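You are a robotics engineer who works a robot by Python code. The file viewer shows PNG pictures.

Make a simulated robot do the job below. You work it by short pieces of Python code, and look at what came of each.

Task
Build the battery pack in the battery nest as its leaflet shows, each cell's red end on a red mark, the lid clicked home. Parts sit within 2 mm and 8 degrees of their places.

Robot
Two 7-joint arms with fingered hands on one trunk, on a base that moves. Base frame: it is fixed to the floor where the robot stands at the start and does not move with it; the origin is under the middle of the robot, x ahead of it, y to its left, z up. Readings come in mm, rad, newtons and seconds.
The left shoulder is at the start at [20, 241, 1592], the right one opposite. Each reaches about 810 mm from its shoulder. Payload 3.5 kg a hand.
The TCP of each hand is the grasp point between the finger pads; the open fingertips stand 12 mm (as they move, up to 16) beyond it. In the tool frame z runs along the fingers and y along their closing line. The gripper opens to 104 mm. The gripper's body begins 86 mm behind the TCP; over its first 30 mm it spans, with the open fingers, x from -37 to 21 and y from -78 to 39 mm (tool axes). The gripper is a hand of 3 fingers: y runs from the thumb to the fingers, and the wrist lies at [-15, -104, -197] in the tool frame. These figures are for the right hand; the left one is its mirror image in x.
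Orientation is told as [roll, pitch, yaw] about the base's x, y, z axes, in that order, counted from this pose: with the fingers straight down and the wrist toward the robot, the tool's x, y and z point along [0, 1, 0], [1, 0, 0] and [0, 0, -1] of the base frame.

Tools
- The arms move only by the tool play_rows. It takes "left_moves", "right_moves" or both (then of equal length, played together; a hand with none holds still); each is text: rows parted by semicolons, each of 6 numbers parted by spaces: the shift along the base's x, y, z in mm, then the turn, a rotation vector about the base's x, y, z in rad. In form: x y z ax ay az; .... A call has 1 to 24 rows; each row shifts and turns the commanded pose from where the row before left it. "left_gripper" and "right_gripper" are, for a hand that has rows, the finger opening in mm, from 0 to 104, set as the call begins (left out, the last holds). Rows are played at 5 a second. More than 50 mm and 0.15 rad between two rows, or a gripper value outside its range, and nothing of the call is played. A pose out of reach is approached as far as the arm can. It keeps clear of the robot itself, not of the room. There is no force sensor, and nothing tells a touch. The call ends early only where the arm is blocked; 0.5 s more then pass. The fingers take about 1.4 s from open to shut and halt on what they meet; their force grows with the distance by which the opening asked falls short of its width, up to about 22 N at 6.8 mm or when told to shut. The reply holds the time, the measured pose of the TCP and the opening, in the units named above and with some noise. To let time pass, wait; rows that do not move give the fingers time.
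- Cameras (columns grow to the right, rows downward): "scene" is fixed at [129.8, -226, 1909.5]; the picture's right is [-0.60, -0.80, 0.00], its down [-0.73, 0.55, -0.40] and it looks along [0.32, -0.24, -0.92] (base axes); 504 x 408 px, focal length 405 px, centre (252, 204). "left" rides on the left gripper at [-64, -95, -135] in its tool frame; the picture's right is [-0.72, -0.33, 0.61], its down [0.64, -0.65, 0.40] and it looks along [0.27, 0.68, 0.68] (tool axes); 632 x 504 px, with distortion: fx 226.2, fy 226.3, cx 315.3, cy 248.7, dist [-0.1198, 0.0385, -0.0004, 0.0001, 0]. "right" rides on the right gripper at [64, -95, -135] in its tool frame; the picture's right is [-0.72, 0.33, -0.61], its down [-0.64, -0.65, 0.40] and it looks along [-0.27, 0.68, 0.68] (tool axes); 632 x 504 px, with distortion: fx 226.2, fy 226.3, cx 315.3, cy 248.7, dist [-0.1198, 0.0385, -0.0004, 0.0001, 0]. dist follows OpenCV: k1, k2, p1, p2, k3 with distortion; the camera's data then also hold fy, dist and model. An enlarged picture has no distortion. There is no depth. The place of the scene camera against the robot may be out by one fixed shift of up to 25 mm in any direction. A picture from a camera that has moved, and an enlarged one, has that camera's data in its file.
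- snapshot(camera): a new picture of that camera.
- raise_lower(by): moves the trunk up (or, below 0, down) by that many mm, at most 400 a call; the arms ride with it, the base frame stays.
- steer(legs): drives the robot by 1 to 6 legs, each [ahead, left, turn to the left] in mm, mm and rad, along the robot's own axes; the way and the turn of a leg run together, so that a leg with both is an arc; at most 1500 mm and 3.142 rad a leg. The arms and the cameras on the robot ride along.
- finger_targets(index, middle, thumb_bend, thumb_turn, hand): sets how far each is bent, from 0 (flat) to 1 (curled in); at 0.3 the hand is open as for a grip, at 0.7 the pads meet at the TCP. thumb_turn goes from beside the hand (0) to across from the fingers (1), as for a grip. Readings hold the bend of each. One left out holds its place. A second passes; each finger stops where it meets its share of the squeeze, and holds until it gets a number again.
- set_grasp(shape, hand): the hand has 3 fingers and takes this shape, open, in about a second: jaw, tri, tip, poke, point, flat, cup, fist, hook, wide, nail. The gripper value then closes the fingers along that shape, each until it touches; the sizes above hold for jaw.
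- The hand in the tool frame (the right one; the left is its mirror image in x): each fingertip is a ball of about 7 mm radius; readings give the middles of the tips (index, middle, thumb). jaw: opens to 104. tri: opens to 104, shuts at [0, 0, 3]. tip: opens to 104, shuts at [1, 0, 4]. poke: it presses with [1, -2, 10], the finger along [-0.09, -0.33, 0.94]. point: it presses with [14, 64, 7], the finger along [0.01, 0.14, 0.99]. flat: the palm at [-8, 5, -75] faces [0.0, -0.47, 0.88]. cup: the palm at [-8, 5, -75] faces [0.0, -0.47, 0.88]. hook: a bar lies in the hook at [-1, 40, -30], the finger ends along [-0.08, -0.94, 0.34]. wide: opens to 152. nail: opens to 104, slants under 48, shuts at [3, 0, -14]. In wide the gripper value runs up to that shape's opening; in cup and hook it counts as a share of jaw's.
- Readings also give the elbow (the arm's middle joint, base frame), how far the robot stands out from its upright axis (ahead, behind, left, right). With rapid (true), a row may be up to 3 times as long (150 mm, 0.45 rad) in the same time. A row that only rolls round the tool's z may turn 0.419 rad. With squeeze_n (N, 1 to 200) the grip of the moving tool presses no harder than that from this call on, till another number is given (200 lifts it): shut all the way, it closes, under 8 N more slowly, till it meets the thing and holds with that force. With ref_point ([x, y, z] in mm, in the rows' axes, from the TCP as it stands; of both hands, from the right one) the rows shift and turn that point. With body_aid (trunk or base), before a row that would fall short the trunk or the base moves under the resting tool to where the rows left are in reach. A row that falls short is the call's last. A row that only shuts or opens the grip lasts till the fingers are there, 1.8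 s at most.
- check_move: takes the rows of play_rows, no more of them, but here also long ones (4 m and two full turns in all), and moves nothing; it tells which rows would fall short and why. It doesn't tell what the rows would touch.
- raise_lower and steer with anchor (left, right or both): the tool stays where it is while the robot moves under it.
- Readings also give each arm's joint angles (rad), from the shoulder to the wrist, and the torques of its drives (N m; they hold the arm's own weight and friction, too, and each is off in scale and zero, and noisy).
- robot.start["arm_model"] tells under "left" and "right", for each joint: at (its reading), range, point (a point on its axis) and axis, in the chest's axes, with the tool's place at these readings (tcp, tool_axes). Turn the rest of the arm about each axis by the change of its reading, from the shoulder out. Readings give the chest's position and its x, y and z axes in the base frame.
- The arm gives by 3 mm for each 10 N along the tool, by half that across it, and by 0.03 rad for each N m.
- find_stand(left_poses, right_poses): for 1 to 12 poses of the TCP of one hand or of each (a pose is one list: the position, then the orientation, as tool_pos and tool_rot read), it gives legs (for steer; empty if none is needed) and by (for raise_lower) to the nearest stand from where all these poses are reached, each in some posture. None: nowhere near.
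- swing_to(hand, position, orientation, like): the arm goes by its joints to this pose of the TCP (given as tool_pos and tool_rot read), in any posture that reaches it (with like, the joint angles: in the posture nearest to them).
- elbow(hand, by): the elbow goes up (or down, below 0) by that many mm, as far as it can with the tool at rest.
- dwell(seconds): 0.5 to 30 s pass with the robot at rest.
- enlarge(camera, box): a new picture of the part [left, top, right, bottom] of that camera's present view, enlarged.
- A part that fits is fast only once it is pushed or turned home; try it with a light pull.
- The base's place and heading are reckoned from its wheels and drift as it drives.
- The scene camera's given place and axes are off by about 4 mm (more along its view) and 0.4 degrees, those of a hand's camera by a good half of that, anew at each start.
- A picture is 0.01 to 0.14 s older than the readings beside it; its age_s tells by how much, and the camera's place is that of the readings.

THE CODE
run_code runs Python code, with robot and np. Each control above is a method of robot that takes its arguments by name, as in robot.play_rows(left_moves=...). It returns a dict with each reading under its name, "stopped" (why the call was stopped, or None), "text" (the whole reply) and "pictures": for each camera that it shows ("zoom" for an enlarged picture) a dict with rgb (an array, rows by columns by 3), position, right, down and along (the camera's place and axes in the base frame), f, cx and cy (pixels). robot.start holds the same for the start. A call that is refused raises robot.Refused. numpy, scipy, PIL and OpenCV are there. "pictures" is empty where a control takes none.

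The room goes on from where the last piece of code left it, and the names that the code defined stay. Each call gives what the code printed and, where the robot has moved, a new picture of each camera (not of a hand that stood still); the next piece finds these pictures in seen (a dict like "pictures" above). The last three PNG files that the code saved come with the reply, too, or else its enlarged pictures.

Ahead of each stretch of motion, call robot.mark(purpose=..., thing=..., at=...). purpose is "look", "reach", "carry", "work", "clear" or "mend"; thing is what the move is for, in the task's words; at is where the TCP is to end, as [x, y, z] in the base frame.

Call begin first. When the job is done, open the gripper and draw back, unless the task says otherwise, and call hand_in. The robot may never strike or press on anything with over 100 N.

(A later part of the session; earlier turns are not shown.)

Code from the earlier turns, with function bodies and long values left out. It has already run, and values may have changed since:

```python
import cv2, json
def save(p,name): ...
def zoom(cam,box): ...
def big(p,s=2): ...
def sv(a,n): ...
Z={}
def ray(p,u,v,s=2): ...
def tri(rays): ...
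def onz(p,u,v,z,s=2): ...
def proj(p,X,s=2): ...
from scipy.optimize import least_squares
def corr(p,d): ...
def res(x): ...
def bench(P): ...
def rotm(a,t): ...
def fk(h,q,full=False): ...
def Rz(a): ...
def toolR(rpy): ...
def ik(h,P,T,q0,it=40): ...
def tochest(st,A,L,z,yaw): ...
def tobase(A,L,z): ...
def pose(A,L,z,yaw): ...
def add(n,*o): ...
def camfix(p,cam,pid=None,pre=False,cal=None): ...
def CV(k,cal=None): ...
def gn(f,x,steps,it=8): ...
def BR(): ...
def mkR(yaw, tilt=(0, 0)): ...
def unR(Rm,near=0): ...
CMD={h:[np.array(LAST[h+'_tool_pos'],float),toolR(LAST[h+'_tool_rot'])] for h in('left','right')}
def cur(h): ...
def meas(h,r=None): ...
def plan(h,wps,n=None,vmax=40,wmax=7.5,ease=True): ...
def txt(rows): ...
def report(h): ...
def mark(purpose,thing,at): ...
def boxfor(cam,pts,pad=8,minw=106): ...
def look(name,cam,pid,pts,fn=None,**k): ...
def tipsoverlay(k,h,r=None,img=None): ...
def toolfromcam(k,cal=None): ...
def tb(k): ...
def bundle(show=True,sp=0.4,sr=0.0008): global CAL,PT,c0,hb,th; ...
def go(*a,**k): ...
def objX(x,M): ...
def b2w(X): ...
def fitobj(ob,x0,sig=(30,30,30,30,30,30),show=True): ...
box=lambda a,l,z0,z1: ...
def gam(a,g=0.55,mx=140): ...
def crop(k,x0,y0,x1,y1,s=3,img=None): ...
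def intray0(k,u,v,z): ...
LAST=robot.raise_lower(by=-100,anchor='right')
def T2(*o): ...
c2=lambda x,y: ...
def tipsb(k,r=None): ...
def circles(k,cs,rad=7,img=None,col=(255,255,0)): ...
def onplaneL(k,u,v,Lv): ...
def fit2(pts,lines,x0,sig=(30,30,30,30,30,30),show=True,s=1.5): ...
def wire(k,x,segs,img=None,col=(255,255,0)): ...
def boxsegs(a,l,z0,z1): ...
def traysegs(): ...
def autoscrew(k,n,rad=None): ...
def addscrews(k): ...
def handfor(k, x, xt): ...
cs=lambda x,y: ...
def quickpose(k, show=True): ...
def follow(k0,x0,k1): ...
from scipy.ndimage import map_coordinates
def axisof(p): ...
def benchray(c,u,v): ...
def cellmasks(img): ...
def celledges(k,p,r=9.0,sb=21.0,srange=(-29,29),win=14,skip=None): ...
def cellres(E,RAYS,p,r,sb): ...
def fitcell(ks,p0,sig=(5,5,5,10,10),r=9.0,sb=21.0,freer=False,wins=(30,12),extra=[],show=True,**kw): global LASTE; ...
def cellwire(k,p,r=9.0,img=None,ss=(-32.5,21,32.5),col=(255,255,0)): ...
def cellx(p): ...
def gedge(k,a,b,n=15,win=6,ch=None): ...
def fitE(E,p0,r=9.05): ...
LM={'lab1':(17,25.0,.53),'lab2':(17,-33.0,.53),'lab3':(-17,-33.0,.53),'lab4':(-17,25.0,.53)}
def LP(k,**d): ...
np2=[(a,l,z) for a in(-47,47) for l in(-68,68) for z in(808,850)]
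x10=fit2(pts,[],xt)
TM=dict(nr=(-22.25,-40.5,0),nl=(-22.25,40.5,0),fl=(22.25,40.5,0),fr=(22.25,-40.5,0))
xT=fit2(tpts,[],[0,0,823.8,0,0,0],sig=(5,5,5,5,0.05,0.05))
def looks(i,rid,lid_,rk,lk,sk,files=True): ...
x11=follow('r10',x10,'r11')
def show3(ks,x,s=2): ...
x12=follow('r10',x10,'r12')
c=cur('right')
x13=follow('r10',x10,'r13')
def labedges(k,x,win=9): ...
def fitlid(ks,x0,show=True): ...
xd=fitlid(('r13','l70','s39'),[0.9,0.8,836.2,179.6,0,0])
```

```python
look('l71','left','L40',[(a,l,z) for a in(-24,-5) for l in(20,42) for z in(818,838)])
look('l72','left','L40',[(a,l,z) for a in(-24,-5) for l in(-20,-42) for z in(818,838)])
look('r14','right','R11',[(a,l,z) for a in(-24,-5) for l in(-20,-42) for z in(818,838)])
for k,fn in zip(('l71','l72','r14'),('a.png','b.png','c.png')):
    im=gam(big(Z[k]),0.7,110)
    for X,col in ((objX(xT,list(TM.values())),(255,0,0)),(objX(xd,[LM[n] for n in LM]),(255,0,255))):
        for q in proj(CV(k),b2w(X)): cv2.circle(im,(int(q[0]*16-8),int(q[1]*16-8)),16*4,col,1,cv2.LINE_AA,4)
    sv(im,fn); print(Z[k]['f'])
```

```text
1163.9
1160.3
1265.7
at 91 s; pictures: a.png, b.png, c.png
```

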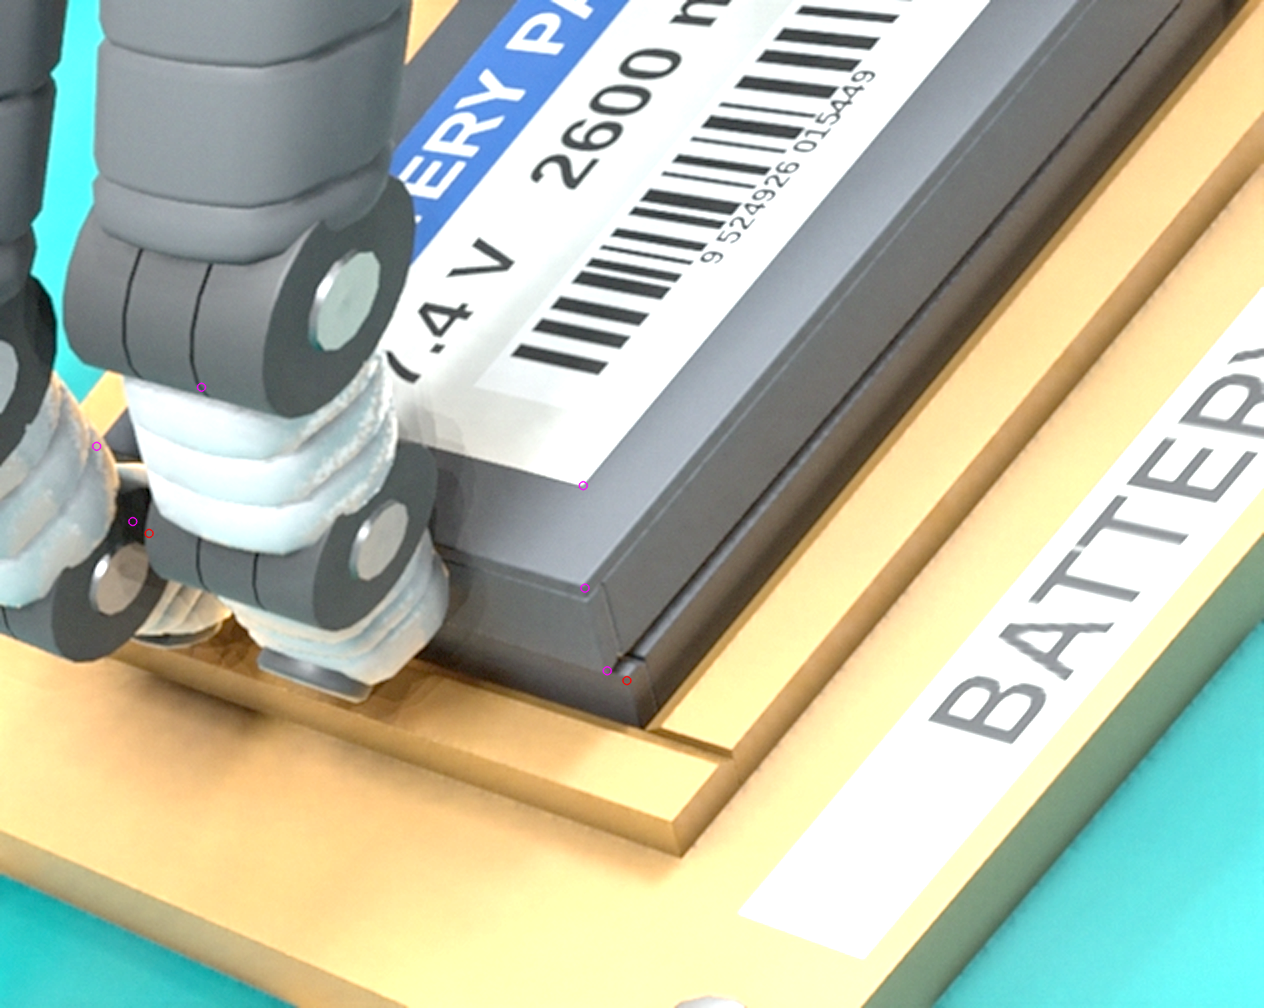

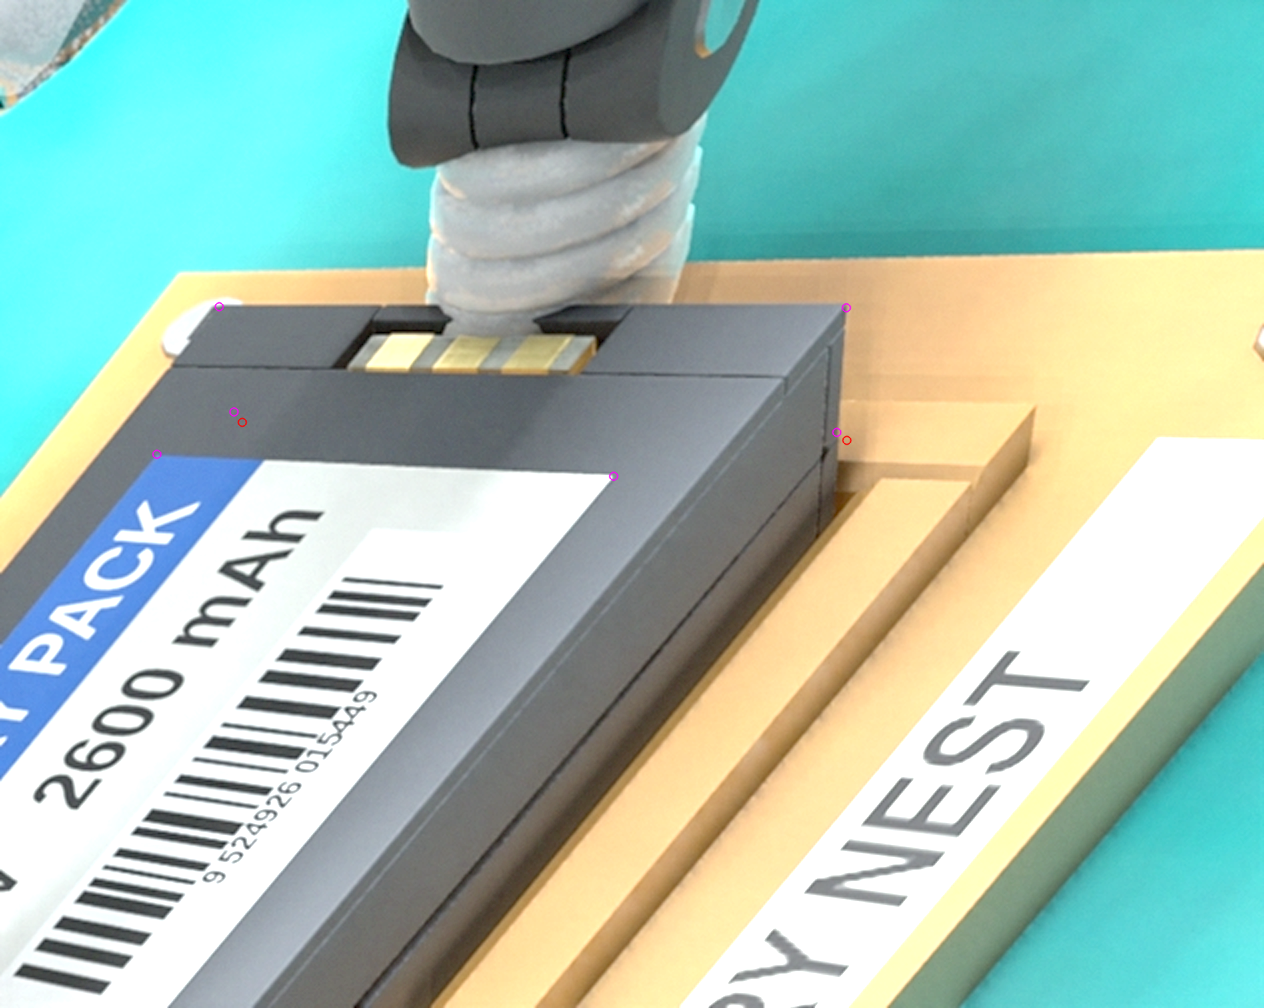

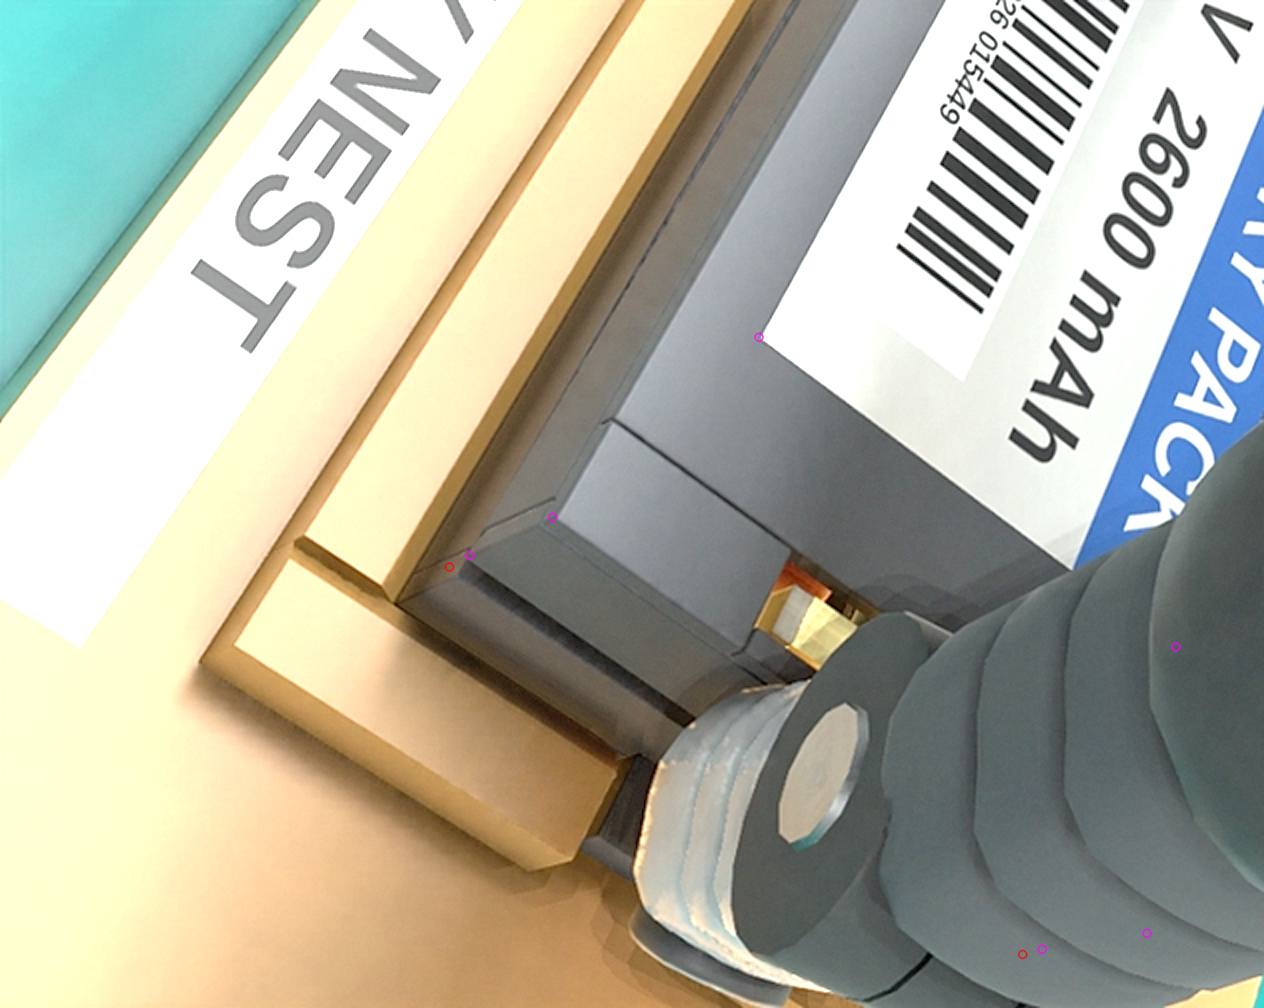

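```python
sv(gam(crop('l71',480,540,720,780,5),0.8,80),'a.png'); sv(gam(crop('l72',740,280,900,560,4),0.8,80),'b.png'); sv(gam(crop('r14',380,440,640,680,4.5),0.8,80),'c.png')
```

```text
at 91 s; pictures: a.png, b.png, c.png
```

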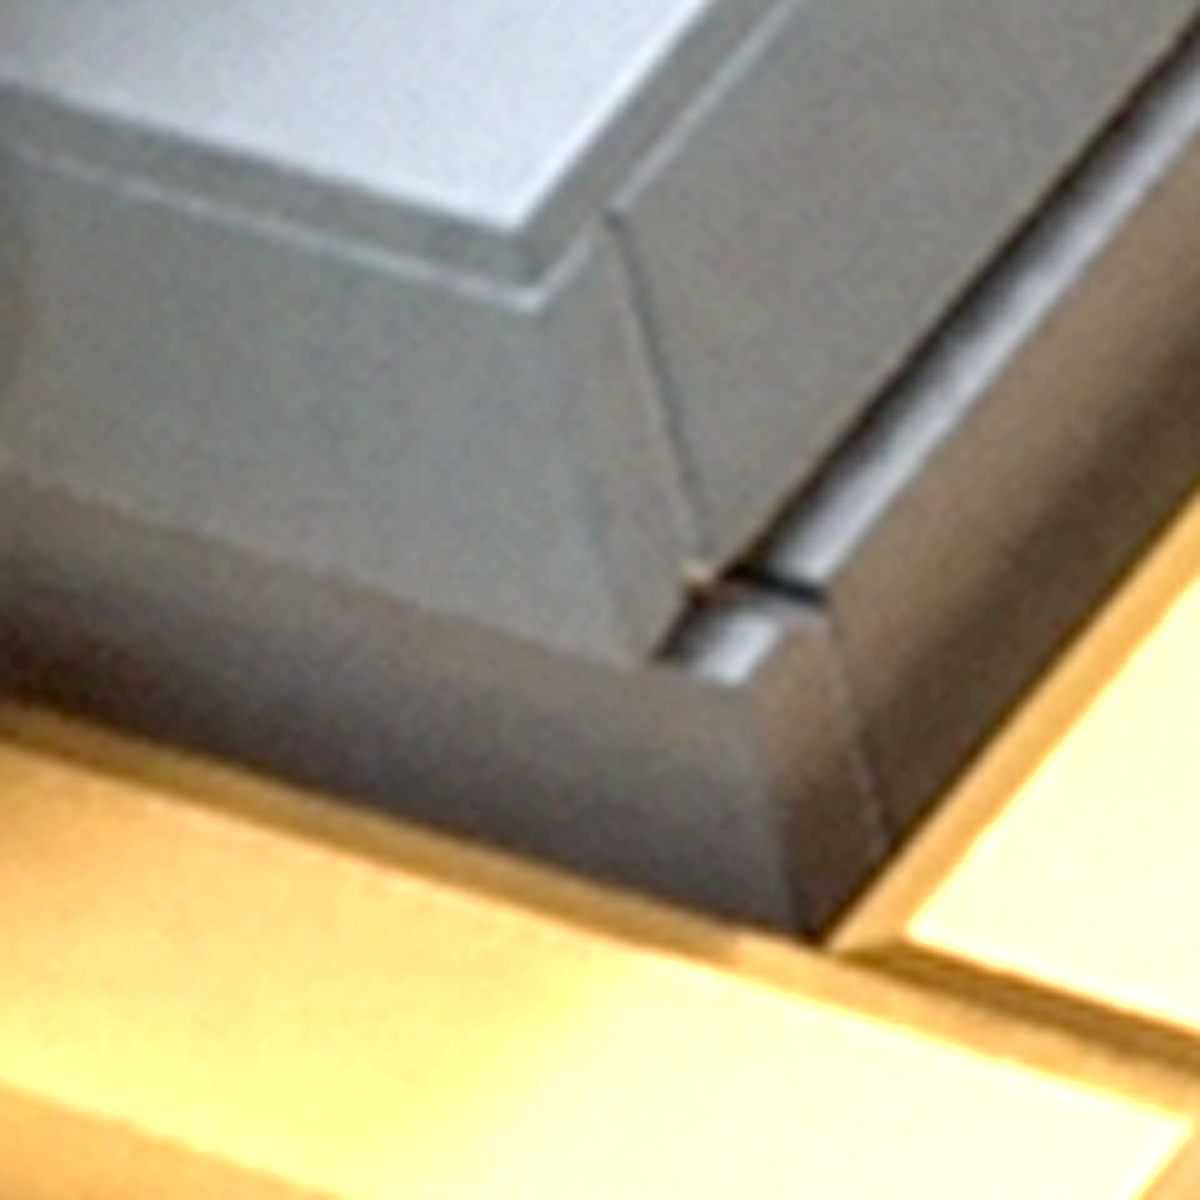

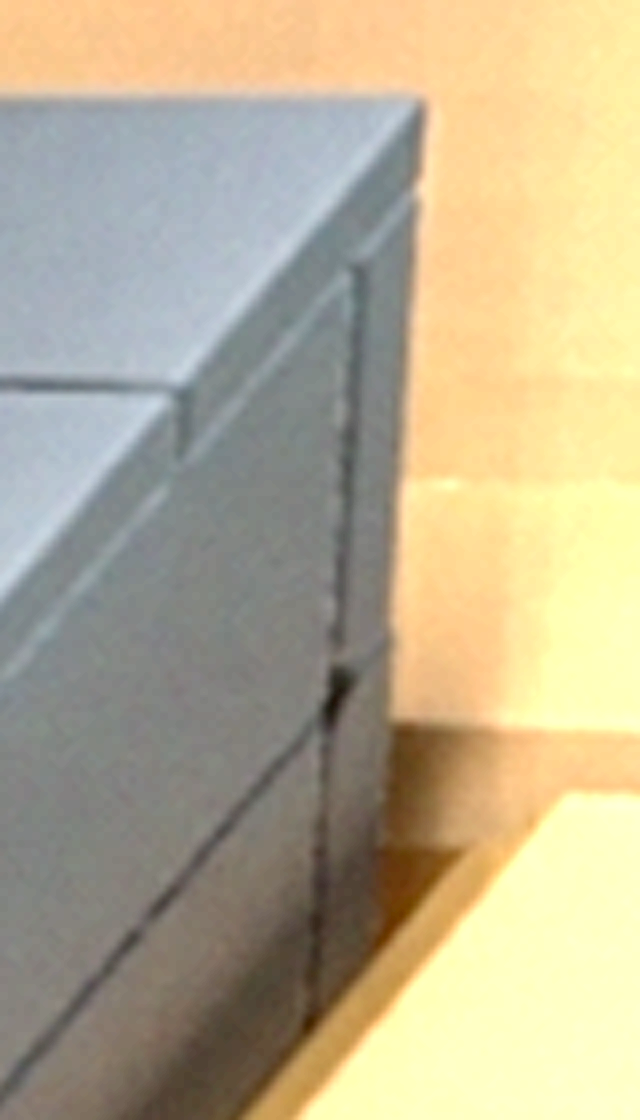

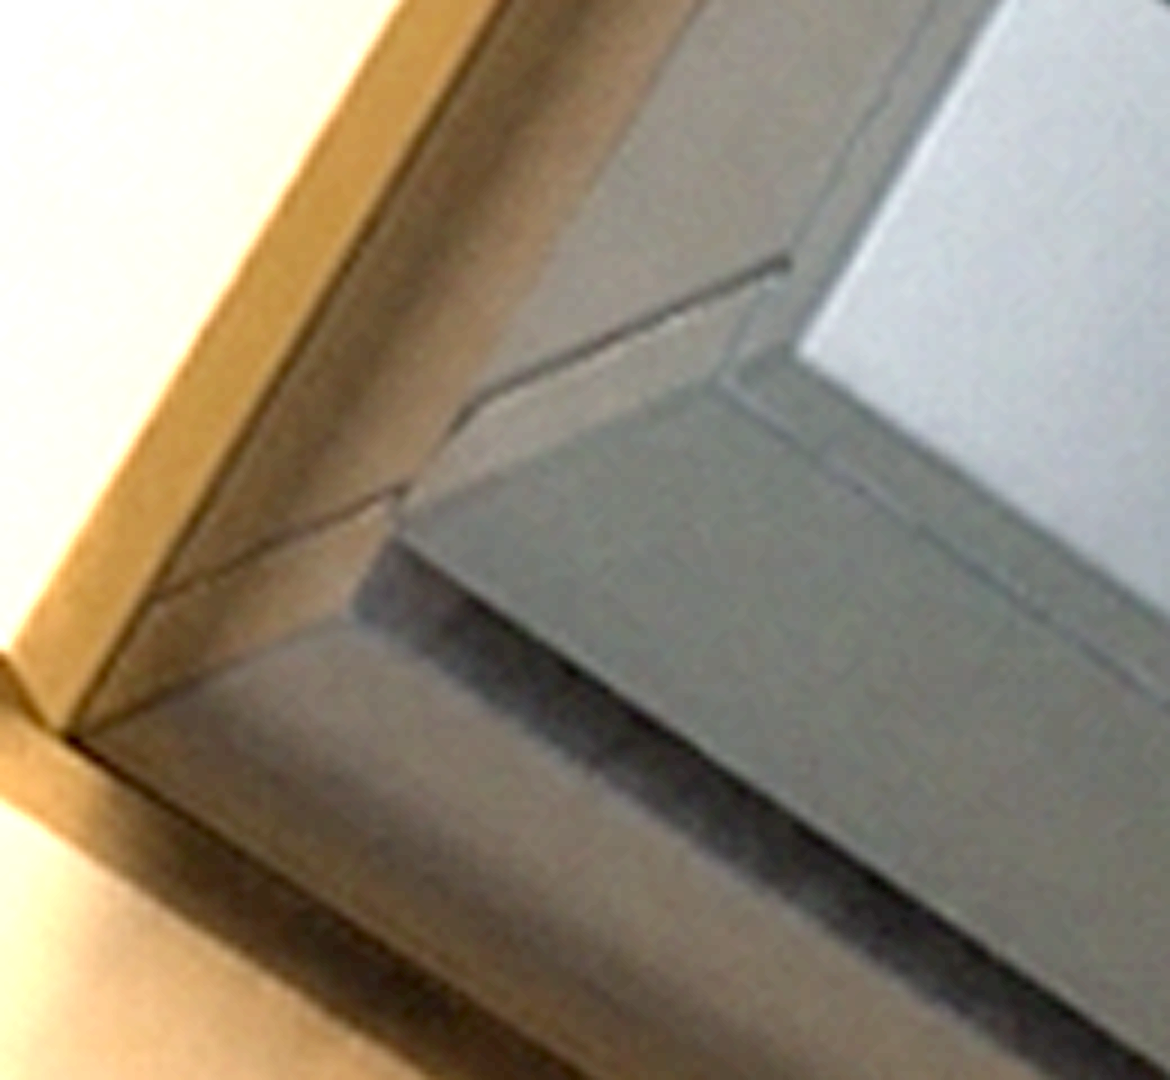

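```python
print('lid top',T2(('l72',845.75,304.25),('r14',557.1,518.2)))
print('lid bot',T2(('l72',838,438.75),('r14',467.8,556)))
print('rim',T2(('l72',839.2,440),('r14',457.8,576)))
for z in(823.9,824.5,825.0,825.6):
    print(z,'nl lid bot',bench(onz(CV('l71'),605.6,672.4,z)),'rim',bench(onz(CV('l71'),628,677.6,z)),'| nr lid bot',bench(onz(CV('r14'),467.8,556,z)),'rim',bench(onz(CV('r14'),457.8,576,z)))
print(bench(onz(CV('l71'),582.4,586,836.8)))
```

```text
lid top (array([-22.18, -39.53, 836.71]), [0.04, 0.04])
lid bot (array([-22.31, -39.35, 824.83]), [0.09, 0.09])
rim (array([-21.95, -40.21, 823.81]), [0.09, 0.09])
823.9 nl lid bot [-20.09  40.76 823.9 ] rim [-21.79  40.64 823.9 ] | nr lid bot [-21.97 -38.97 823.9 ] rim [-21.89 -40.23 823.9 ]
824.5 nl lid bot [-20.39  41.06 824.5 ] rim [-22.08  40.95 824.5 ] | nr lid bot [-22.13 -39.2  824.5 ] rim [-22.05 -40.45 824.5 ]
825.0 nl lid bot [-20.64  41.32 825.  ] rim [-22.33  41.2  825.  ] | nr lid bot [-22.27 -39.39 825.  ] rim [-22.18 -40.63 825.  ]
825.6 nl lid bot [-20.94  41.62 825.6 ] rim [-22.62  41.5  825.6 ] | nr lid bot [-22.43 -39.62 825.6 ] rim [-22.35 -40.86 825.6 ]
[-20.77  41.34 836.8 ]
at 91 s; pictures: none, as the robot has not moved
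```

```python
mark('work','lid',(0.2,0.2,836))
go(right=[(1.5,-0.4,834.2,89.75,0.9,0.3)],n=2,sq=9,rg=0)
look('r15','right','R12',np2); look('l73','left','L41',np2); look('s40','scene','S',np2)
for k in('r15','l73'): addscrews(k); quickpose(k)
xe=fitlid(('r15','l73','s40'),xd)
look('l74','left','L41',[(a,l,z) for a in(-24,-5) for l in(20,42) for z in(818,838)])
look('r16','right','R12',[(a,l,z) for a in(-24,-5) for l in(-20,-42) for z in(818,838)])
sv(gam(big(Z['l74']),0.7,110),'a.png'); sv(gam(big(Z['r16']),0.7,110),'b.png'); print(LAST['right_joint torques'],LAST['right_fingertips'])
```

```text
right cmd [  1.5   -0.4  834.2   89.75   0.9    0.3 ] meas-cmd [-0.79  0.55  1.2   0.17  0.25 -0.07] gap 74.3 q [0.923, -0.164, -1.452, 1.002, 1.264, -0.829, -0.696]
t 92.3 chest [470.0, -184.3, 1292.9]
cam corr [-0.45  0.63 -0.67  0.24  0.28  0.19] res 0.3 tool [  0.65  -0.17 836.34  89.75   1.21   0.2 ]
cam corr [-0.2   0.39 -0.3   0.27  0.1  -0.  ] res 0.3 tool [ -5.25 169.63 876.63 -14.93  -0.03  -0.08]
('r15', 'l73', 's40') [  0.44  -0.33 837.09 179.87   0.33  -0.15] {'r15': (32, 0.19), 'l73': (37, 0.07), 's40': (38, 0.4)}
[10.65, -4.5, 3.25, 2.26, 0.11, 0.23, -0.06] [[6.5, 45.7, 3.8], [-12.0, 45.9, 4.2], [1.4, -45.5, 3.1]]
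at 92 s; pictures: scene, a.png, b.png
```

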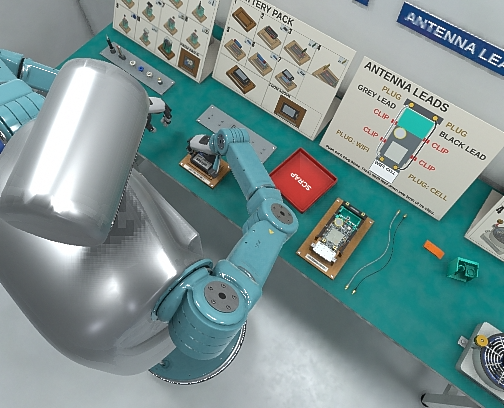

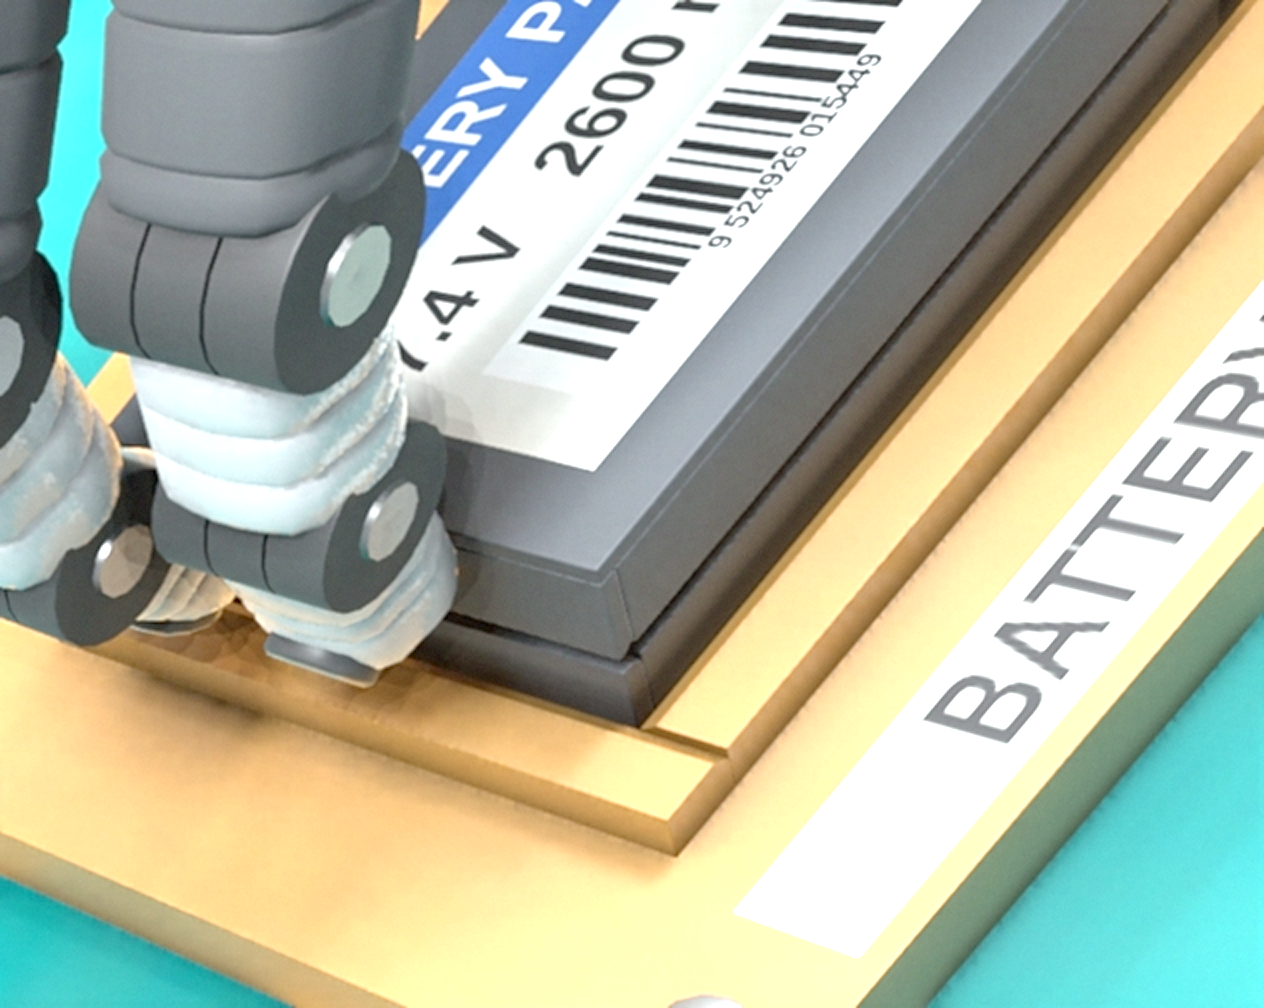

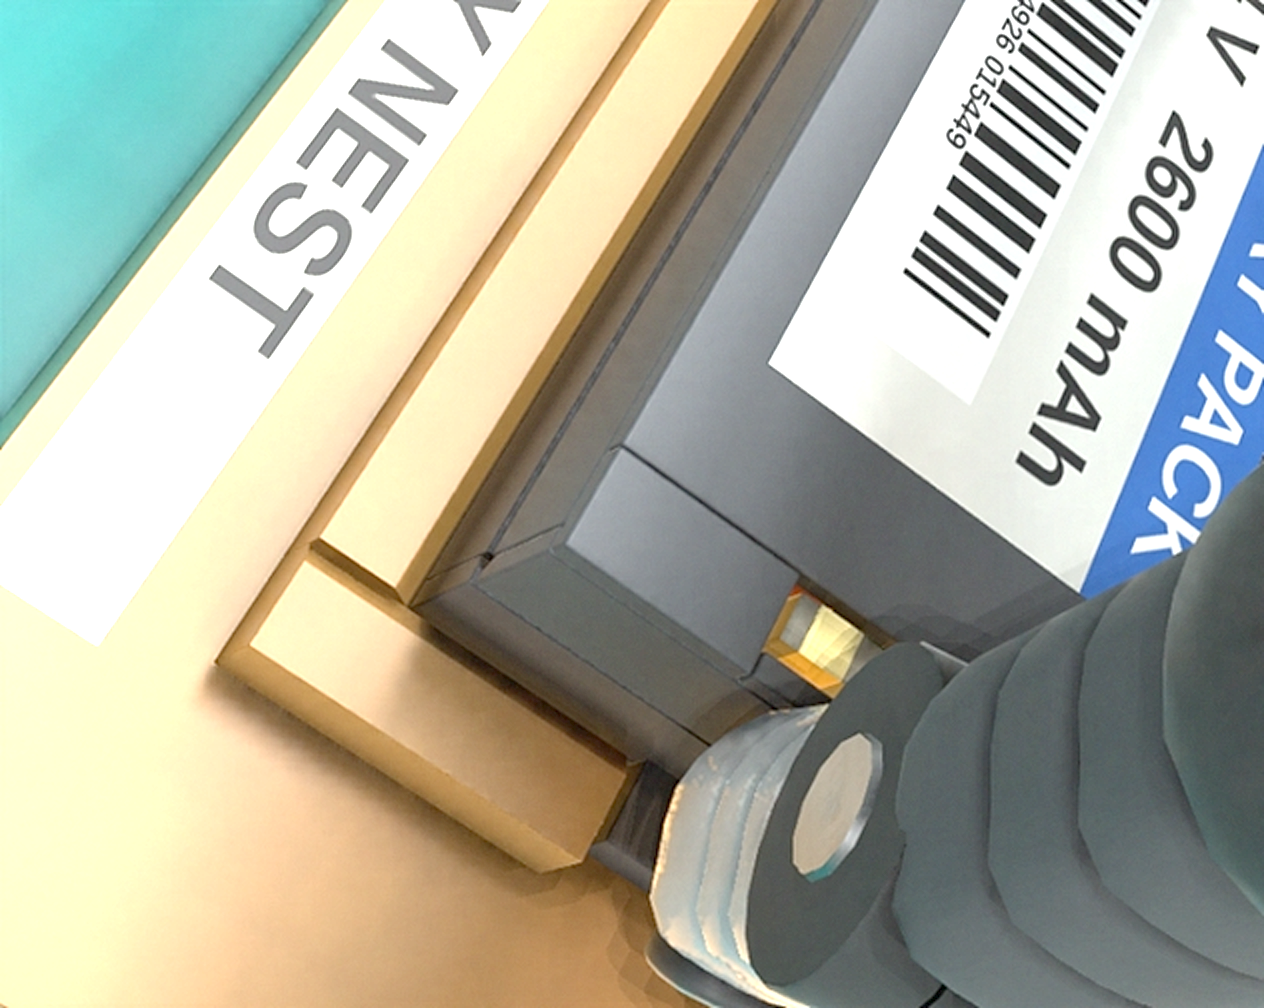

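```python
mark('work','lid',(-1.5,-3.7,856))
c=cur('right')
rows=np.zeros((4,6)); rows[1:,2]=[5,9,7]
LAST=robot.play_rows(right_moves=txt(rows),right_gripper=90); CMD['right'][0]=CMD['right'][0]+rows[:,:3].sum(0)
print(LAST['stopped'],meas('right'),LAST['right_finger_gap'])
def lookall(i,x0):
    r,l,s='r%d'%(100+i),'l%d'%(100+i),'s%d'%(100+i)
    look(r,'right','R%d'%(100+i),np2); look(l,'left','L%d'%(100+i),np2); look(s,'scene','S',np2)
    for k in(r,l): addscrews(k); quickpose(k)
    return fitlid((r,l,s),x0)
xf=lookall(1,xe)
sv(gam(big(Z['r101']),0.7,170),'a.png'); sv(gam(big(Z['l101']),0.7,170),'b.png')
```

```text
None [  0.28  -0.87 857.5   89.92   1.15   0.23] 87.9
cam corr [-1.16  0.42 -0.45  0.26  0.44  0.01] res 0.4 tool [  0.01  -0.13 857.21  89.75   1.07   0.12]
cam corr [-0.19  0.44 -0.29  0.28  0.15  0.09] res 0.4 tool [ -5.28 169.78 876.54 -14.93  -0.02  -0.07]
('r101', 'l101', 's101') [  0.38  -0.42 837.05 179.99  -0.04  -0.11] {'r101': (38, 0.14), 'l101': (43, 0.14), 's101': (33, 0.24)}
at 94 s; pictures: scene, right, a.png, b.png
```

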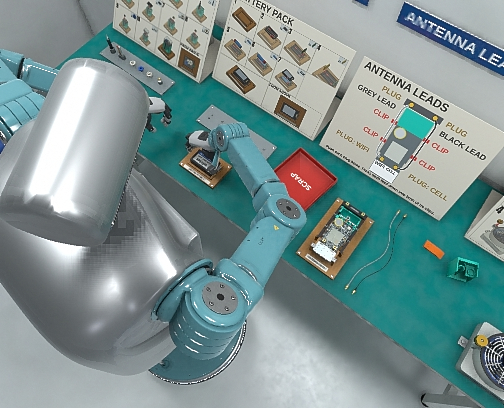

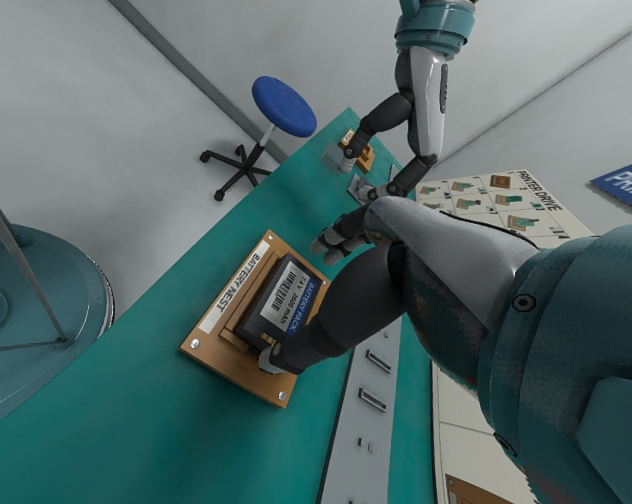

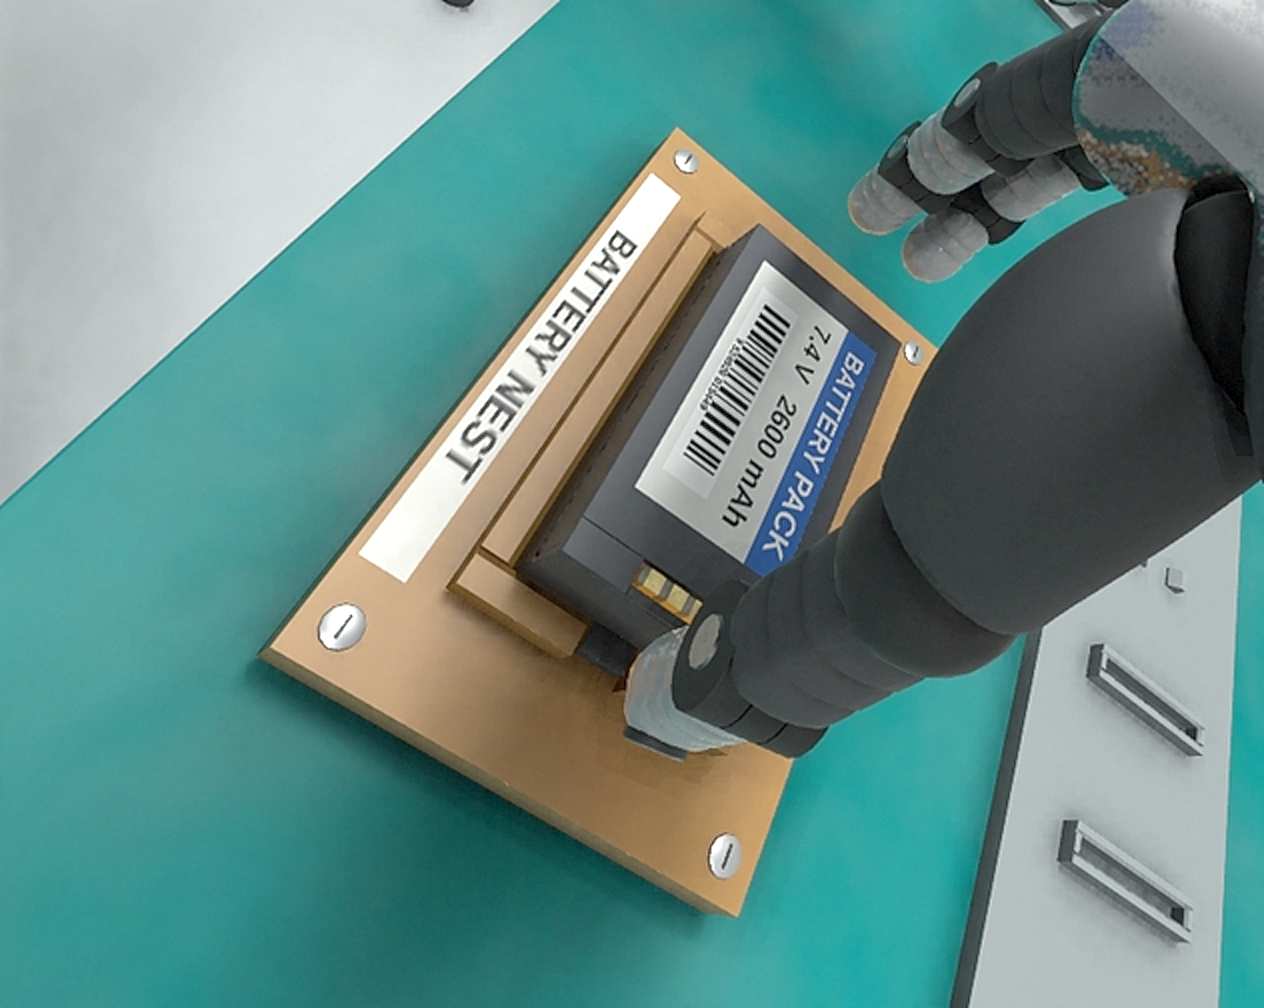

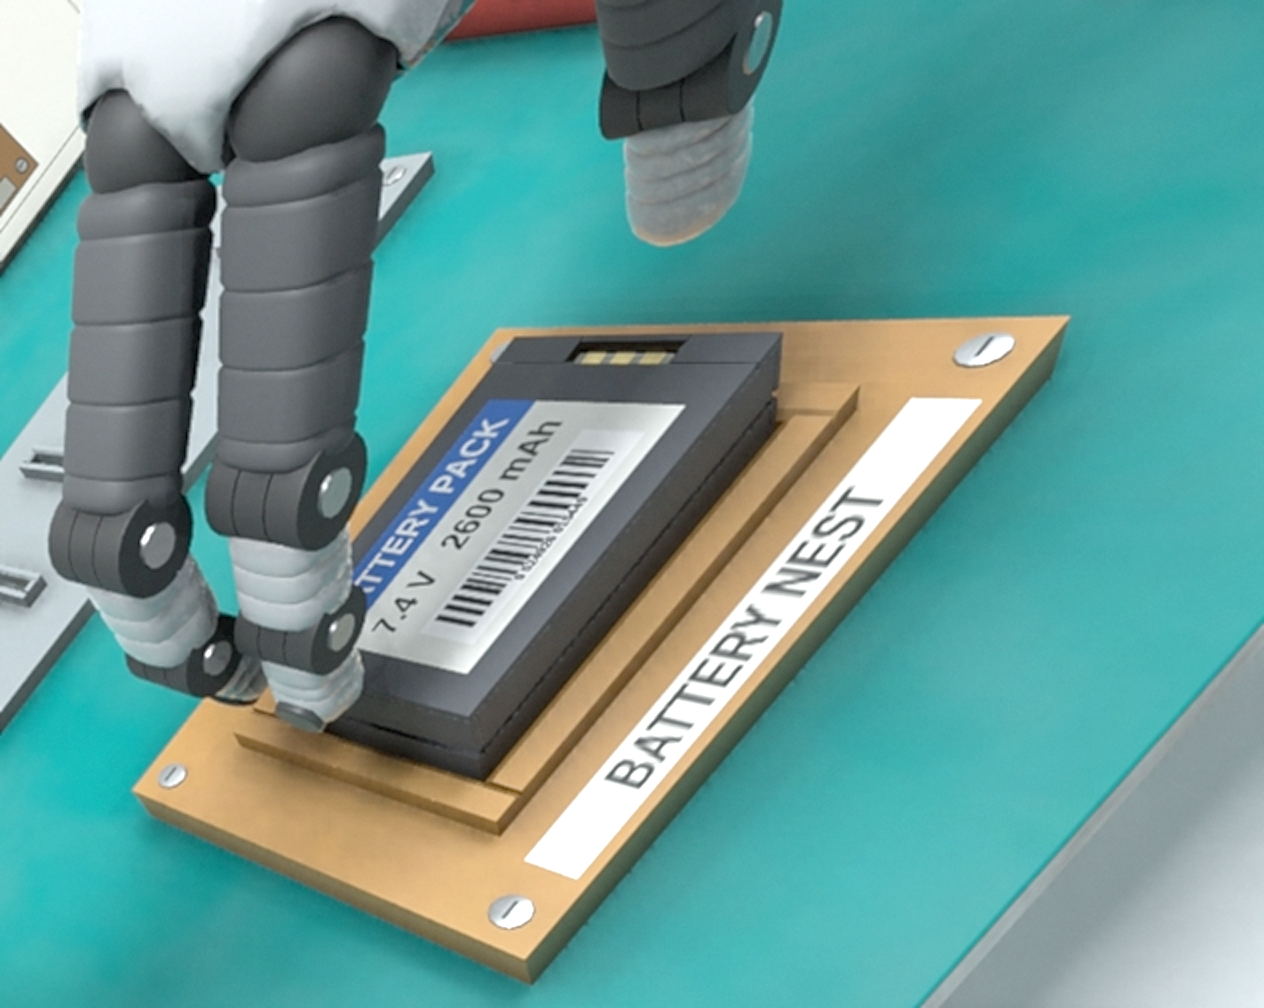

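```python
mark('work','lid',(-1.6,-3.2,846))
def rowsR(d,**k):
    global LAST
    rows=np.zeros((len(d),6)); rows[:,:3]=[BR()@np.array(x,float) for x in d]
    LAST=robot.play_rows(right_moves=txt(rows),**k)
    if not LAST['stopped']: CMD['right'][0]=CMD['right'][0]+rows[:,:3].sum(0)
    print(LAST['stopped'],'cmd',cur('right'),'meas',meas('right'),LAST['right_finger_gap'],LAST['right_fingertips'],LAST['right_joint torques'])
    if LAST['stopped']: print(LAST['text'])
rowsR([(-.3,-.6,0)]*3+[(-.3,-.6,-.5),(-.3,-.5,-1),(-.3,-.5,-2),(0,0,-2.7),(0,0,-3),(0,0,-3),(0,0,-3),(0,0,-2.5),(0,0,-2),(0,0,0),(0,0,0)],right_gripper=0,squeeze_n=20)
xg=lookall(2,xf)
look('l75','left','L102',[(a,l,z) for a in(-24,-5) for l in(-42,42) for z in(818,838)])
sv(gam(big(Z['r102']),0.7,170),'a.png'); sv(gam(big(Z['l75']),0.7,120),'b.png')
```

```text
None cmd [ -0.3   -3.8  835.5   89.75   0.9    0.3 ] meas [ -1.08  -2.86 845.    89.86   1.49   0.23] 0.0 [[6.0, 2.2, 4.0], [-12.2, 0.1, 3.1], [-2.0, -3.2, 1.7]] [6.1, -1.92, -0.69, -0.57, -0.68, -0.17, -0.31]
cam corr [-0.64 -0.5  -0.39 -0.1   0.25  0.08] res 0.7 tool [ -1.63  -2.56 846.48  89.71   1.43   0.11]
cam corr [-0.72  0.42 -0.22  0.24  0.28 -0.14] res 0.3 tool [ -5.93 169.14 876.84 -14.9    0.02  -0.08]
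('r102', 'l102', 's102') [  0.34   0.19 835.71 179.95   0.     0.36] {'r102': (32, 0.07), 'l102': (42, 0.24), 's102': (40, 0.24)}
at 100 s; pictures: scene, right, a.png, b.png
```

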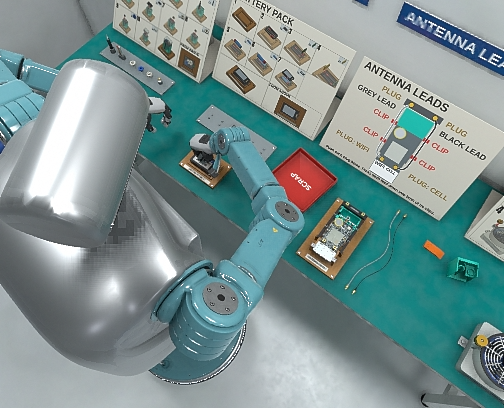

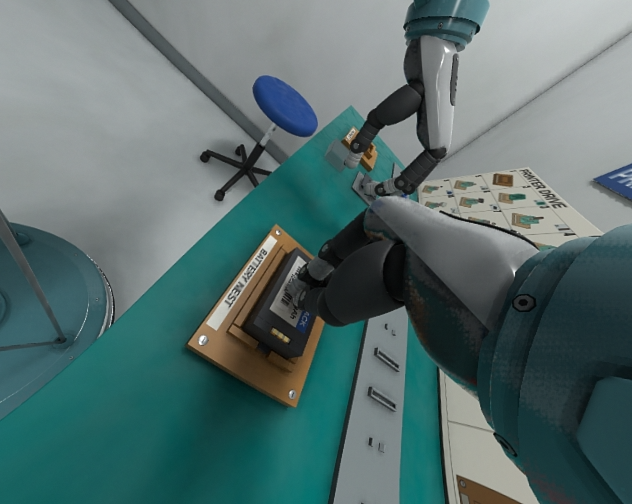

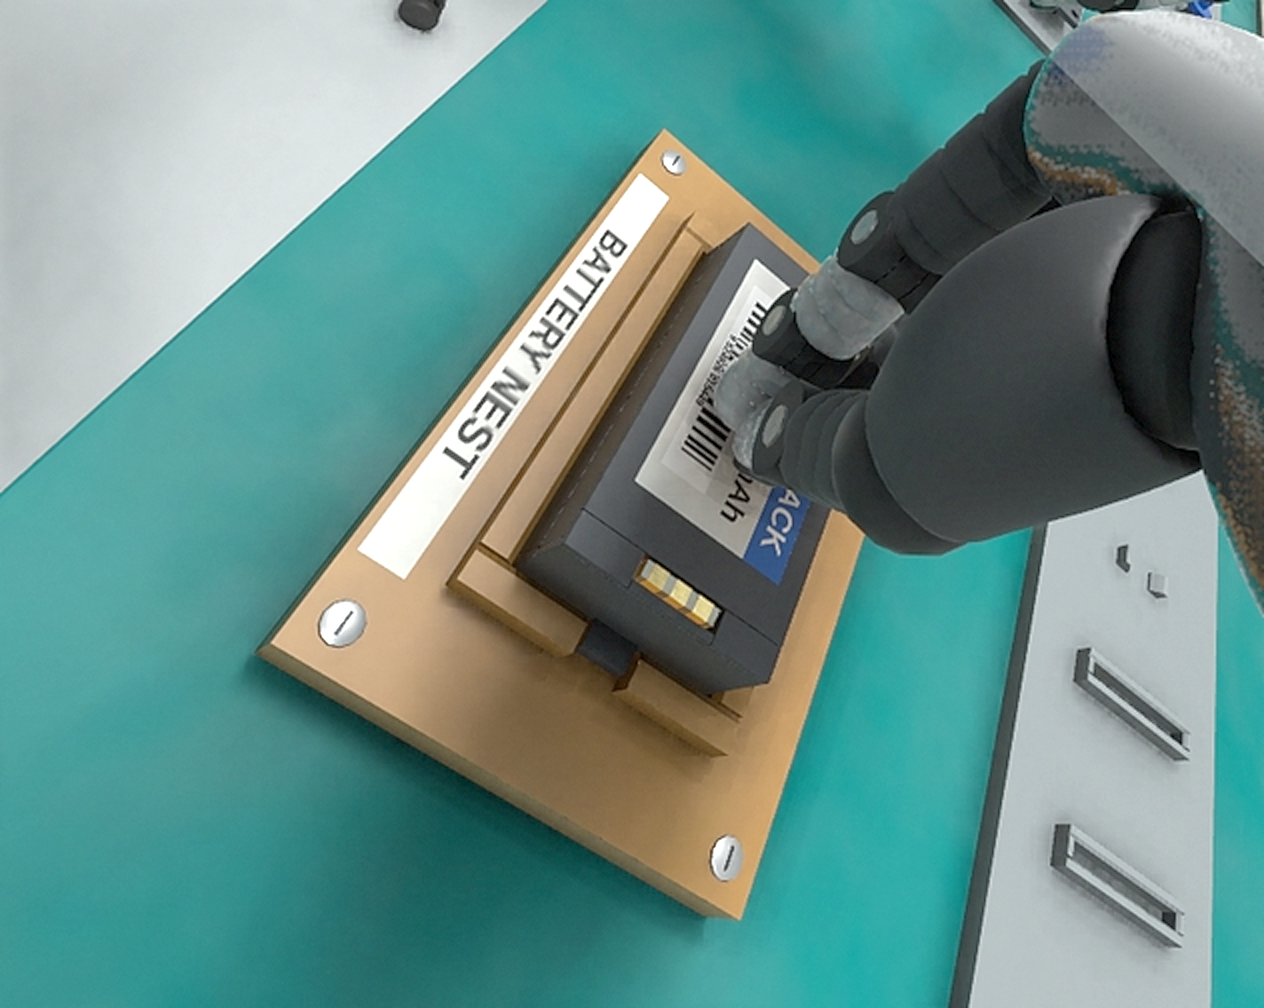

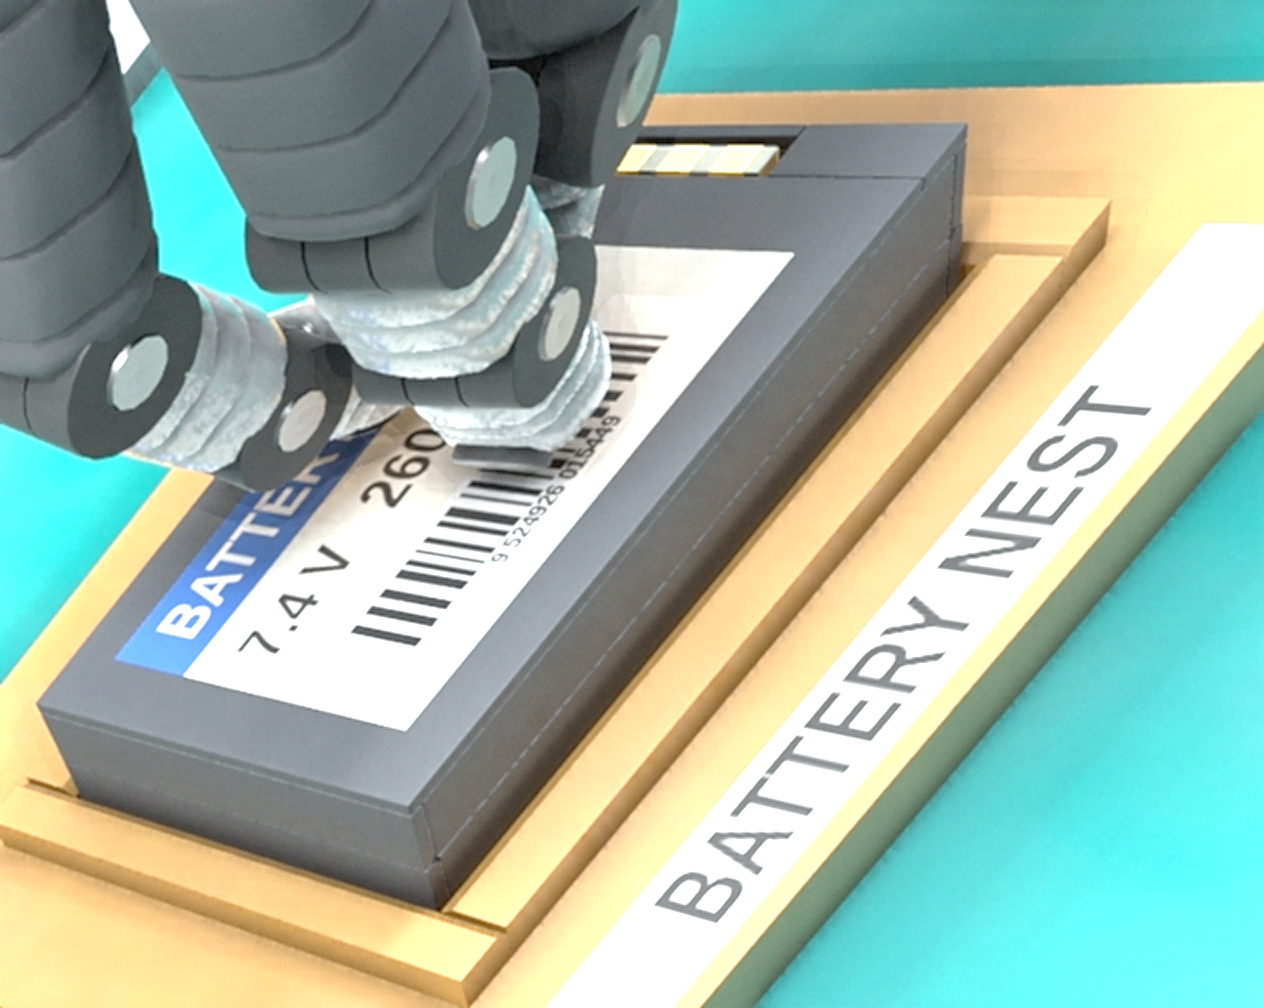

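```python
mark('work','lid',(0.3,0.2,836))
rowsR([(0,0,6),(0,0,6),(0,0,5)])
rowsR([(.3,.6,.5),(.4,.7,0),(.4,.7,0),(.4,.7,0),(.3,.6,0),(0,.3,-1),(0,0,-6),(0,0,-7),(0,0,-5.3)],right_gripper=94)
xh=lookall(3,xg); print(tipsb('r103')-xh[:3])
sv(gam(big(Z['r103']),0.7,170),'a.png'); sv(gam(big(Z['l103']),0.7,170),'b.png')
```

```text
None cmd [ -0.3   -3.8  852.5   89.75   0.9    0.3 ] meas [ -1.48  -5.14 852.7   89.8    1.15   0.17] 0.0 [[6.0, 2.2, 4.0], [-12.2, 0.1, 3.1], [-2.0, -3.2, 1.7]] [12.05, -3.67, 3.8, 2.85, 0.16, 0.38, -0.01]
None cmd [  1.5   -0.2  833.7   89.75   0.9    0.3 ] meas [ -0.64  -0.79 835.9   89.8    1.15   0.28] 95.2 [[6.2, 51.0, 5.7], [-10.8, 54.2, 3.4], [-0.2, -55.6, 3.1]] [11.48, -4.91, 3.78, 2.69, 0.19, 0.48, -0.1]
cam corr [-1.14 -0.36 -0.03 -0.03  0.27 -0.08] res 0.4 tool [ -0.12  -0.61 835.27  89.73   1.14   0.19]
cam corr [-1.78  1.06  0.35  0.34  0.74 -0.95] res 0.6 tool [ -5.27 169.79 876.14 -14.86  -0.11  -0.09]
('r103', 'l103', 's103') [  0.38   0.1  835.8  180.03  -0.     0.04] {'r103': (31, 0.06), 'l103': (37, 0.26), 's103': (37, 0.26)}
[[ -6.47  50.42  -5.2 ]
 [ 10.55  53.5   -2.89]
 [ -0.57 -56.24  -4.73]]
at 104 s; pictures: scene, right, a.png, b.png
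```

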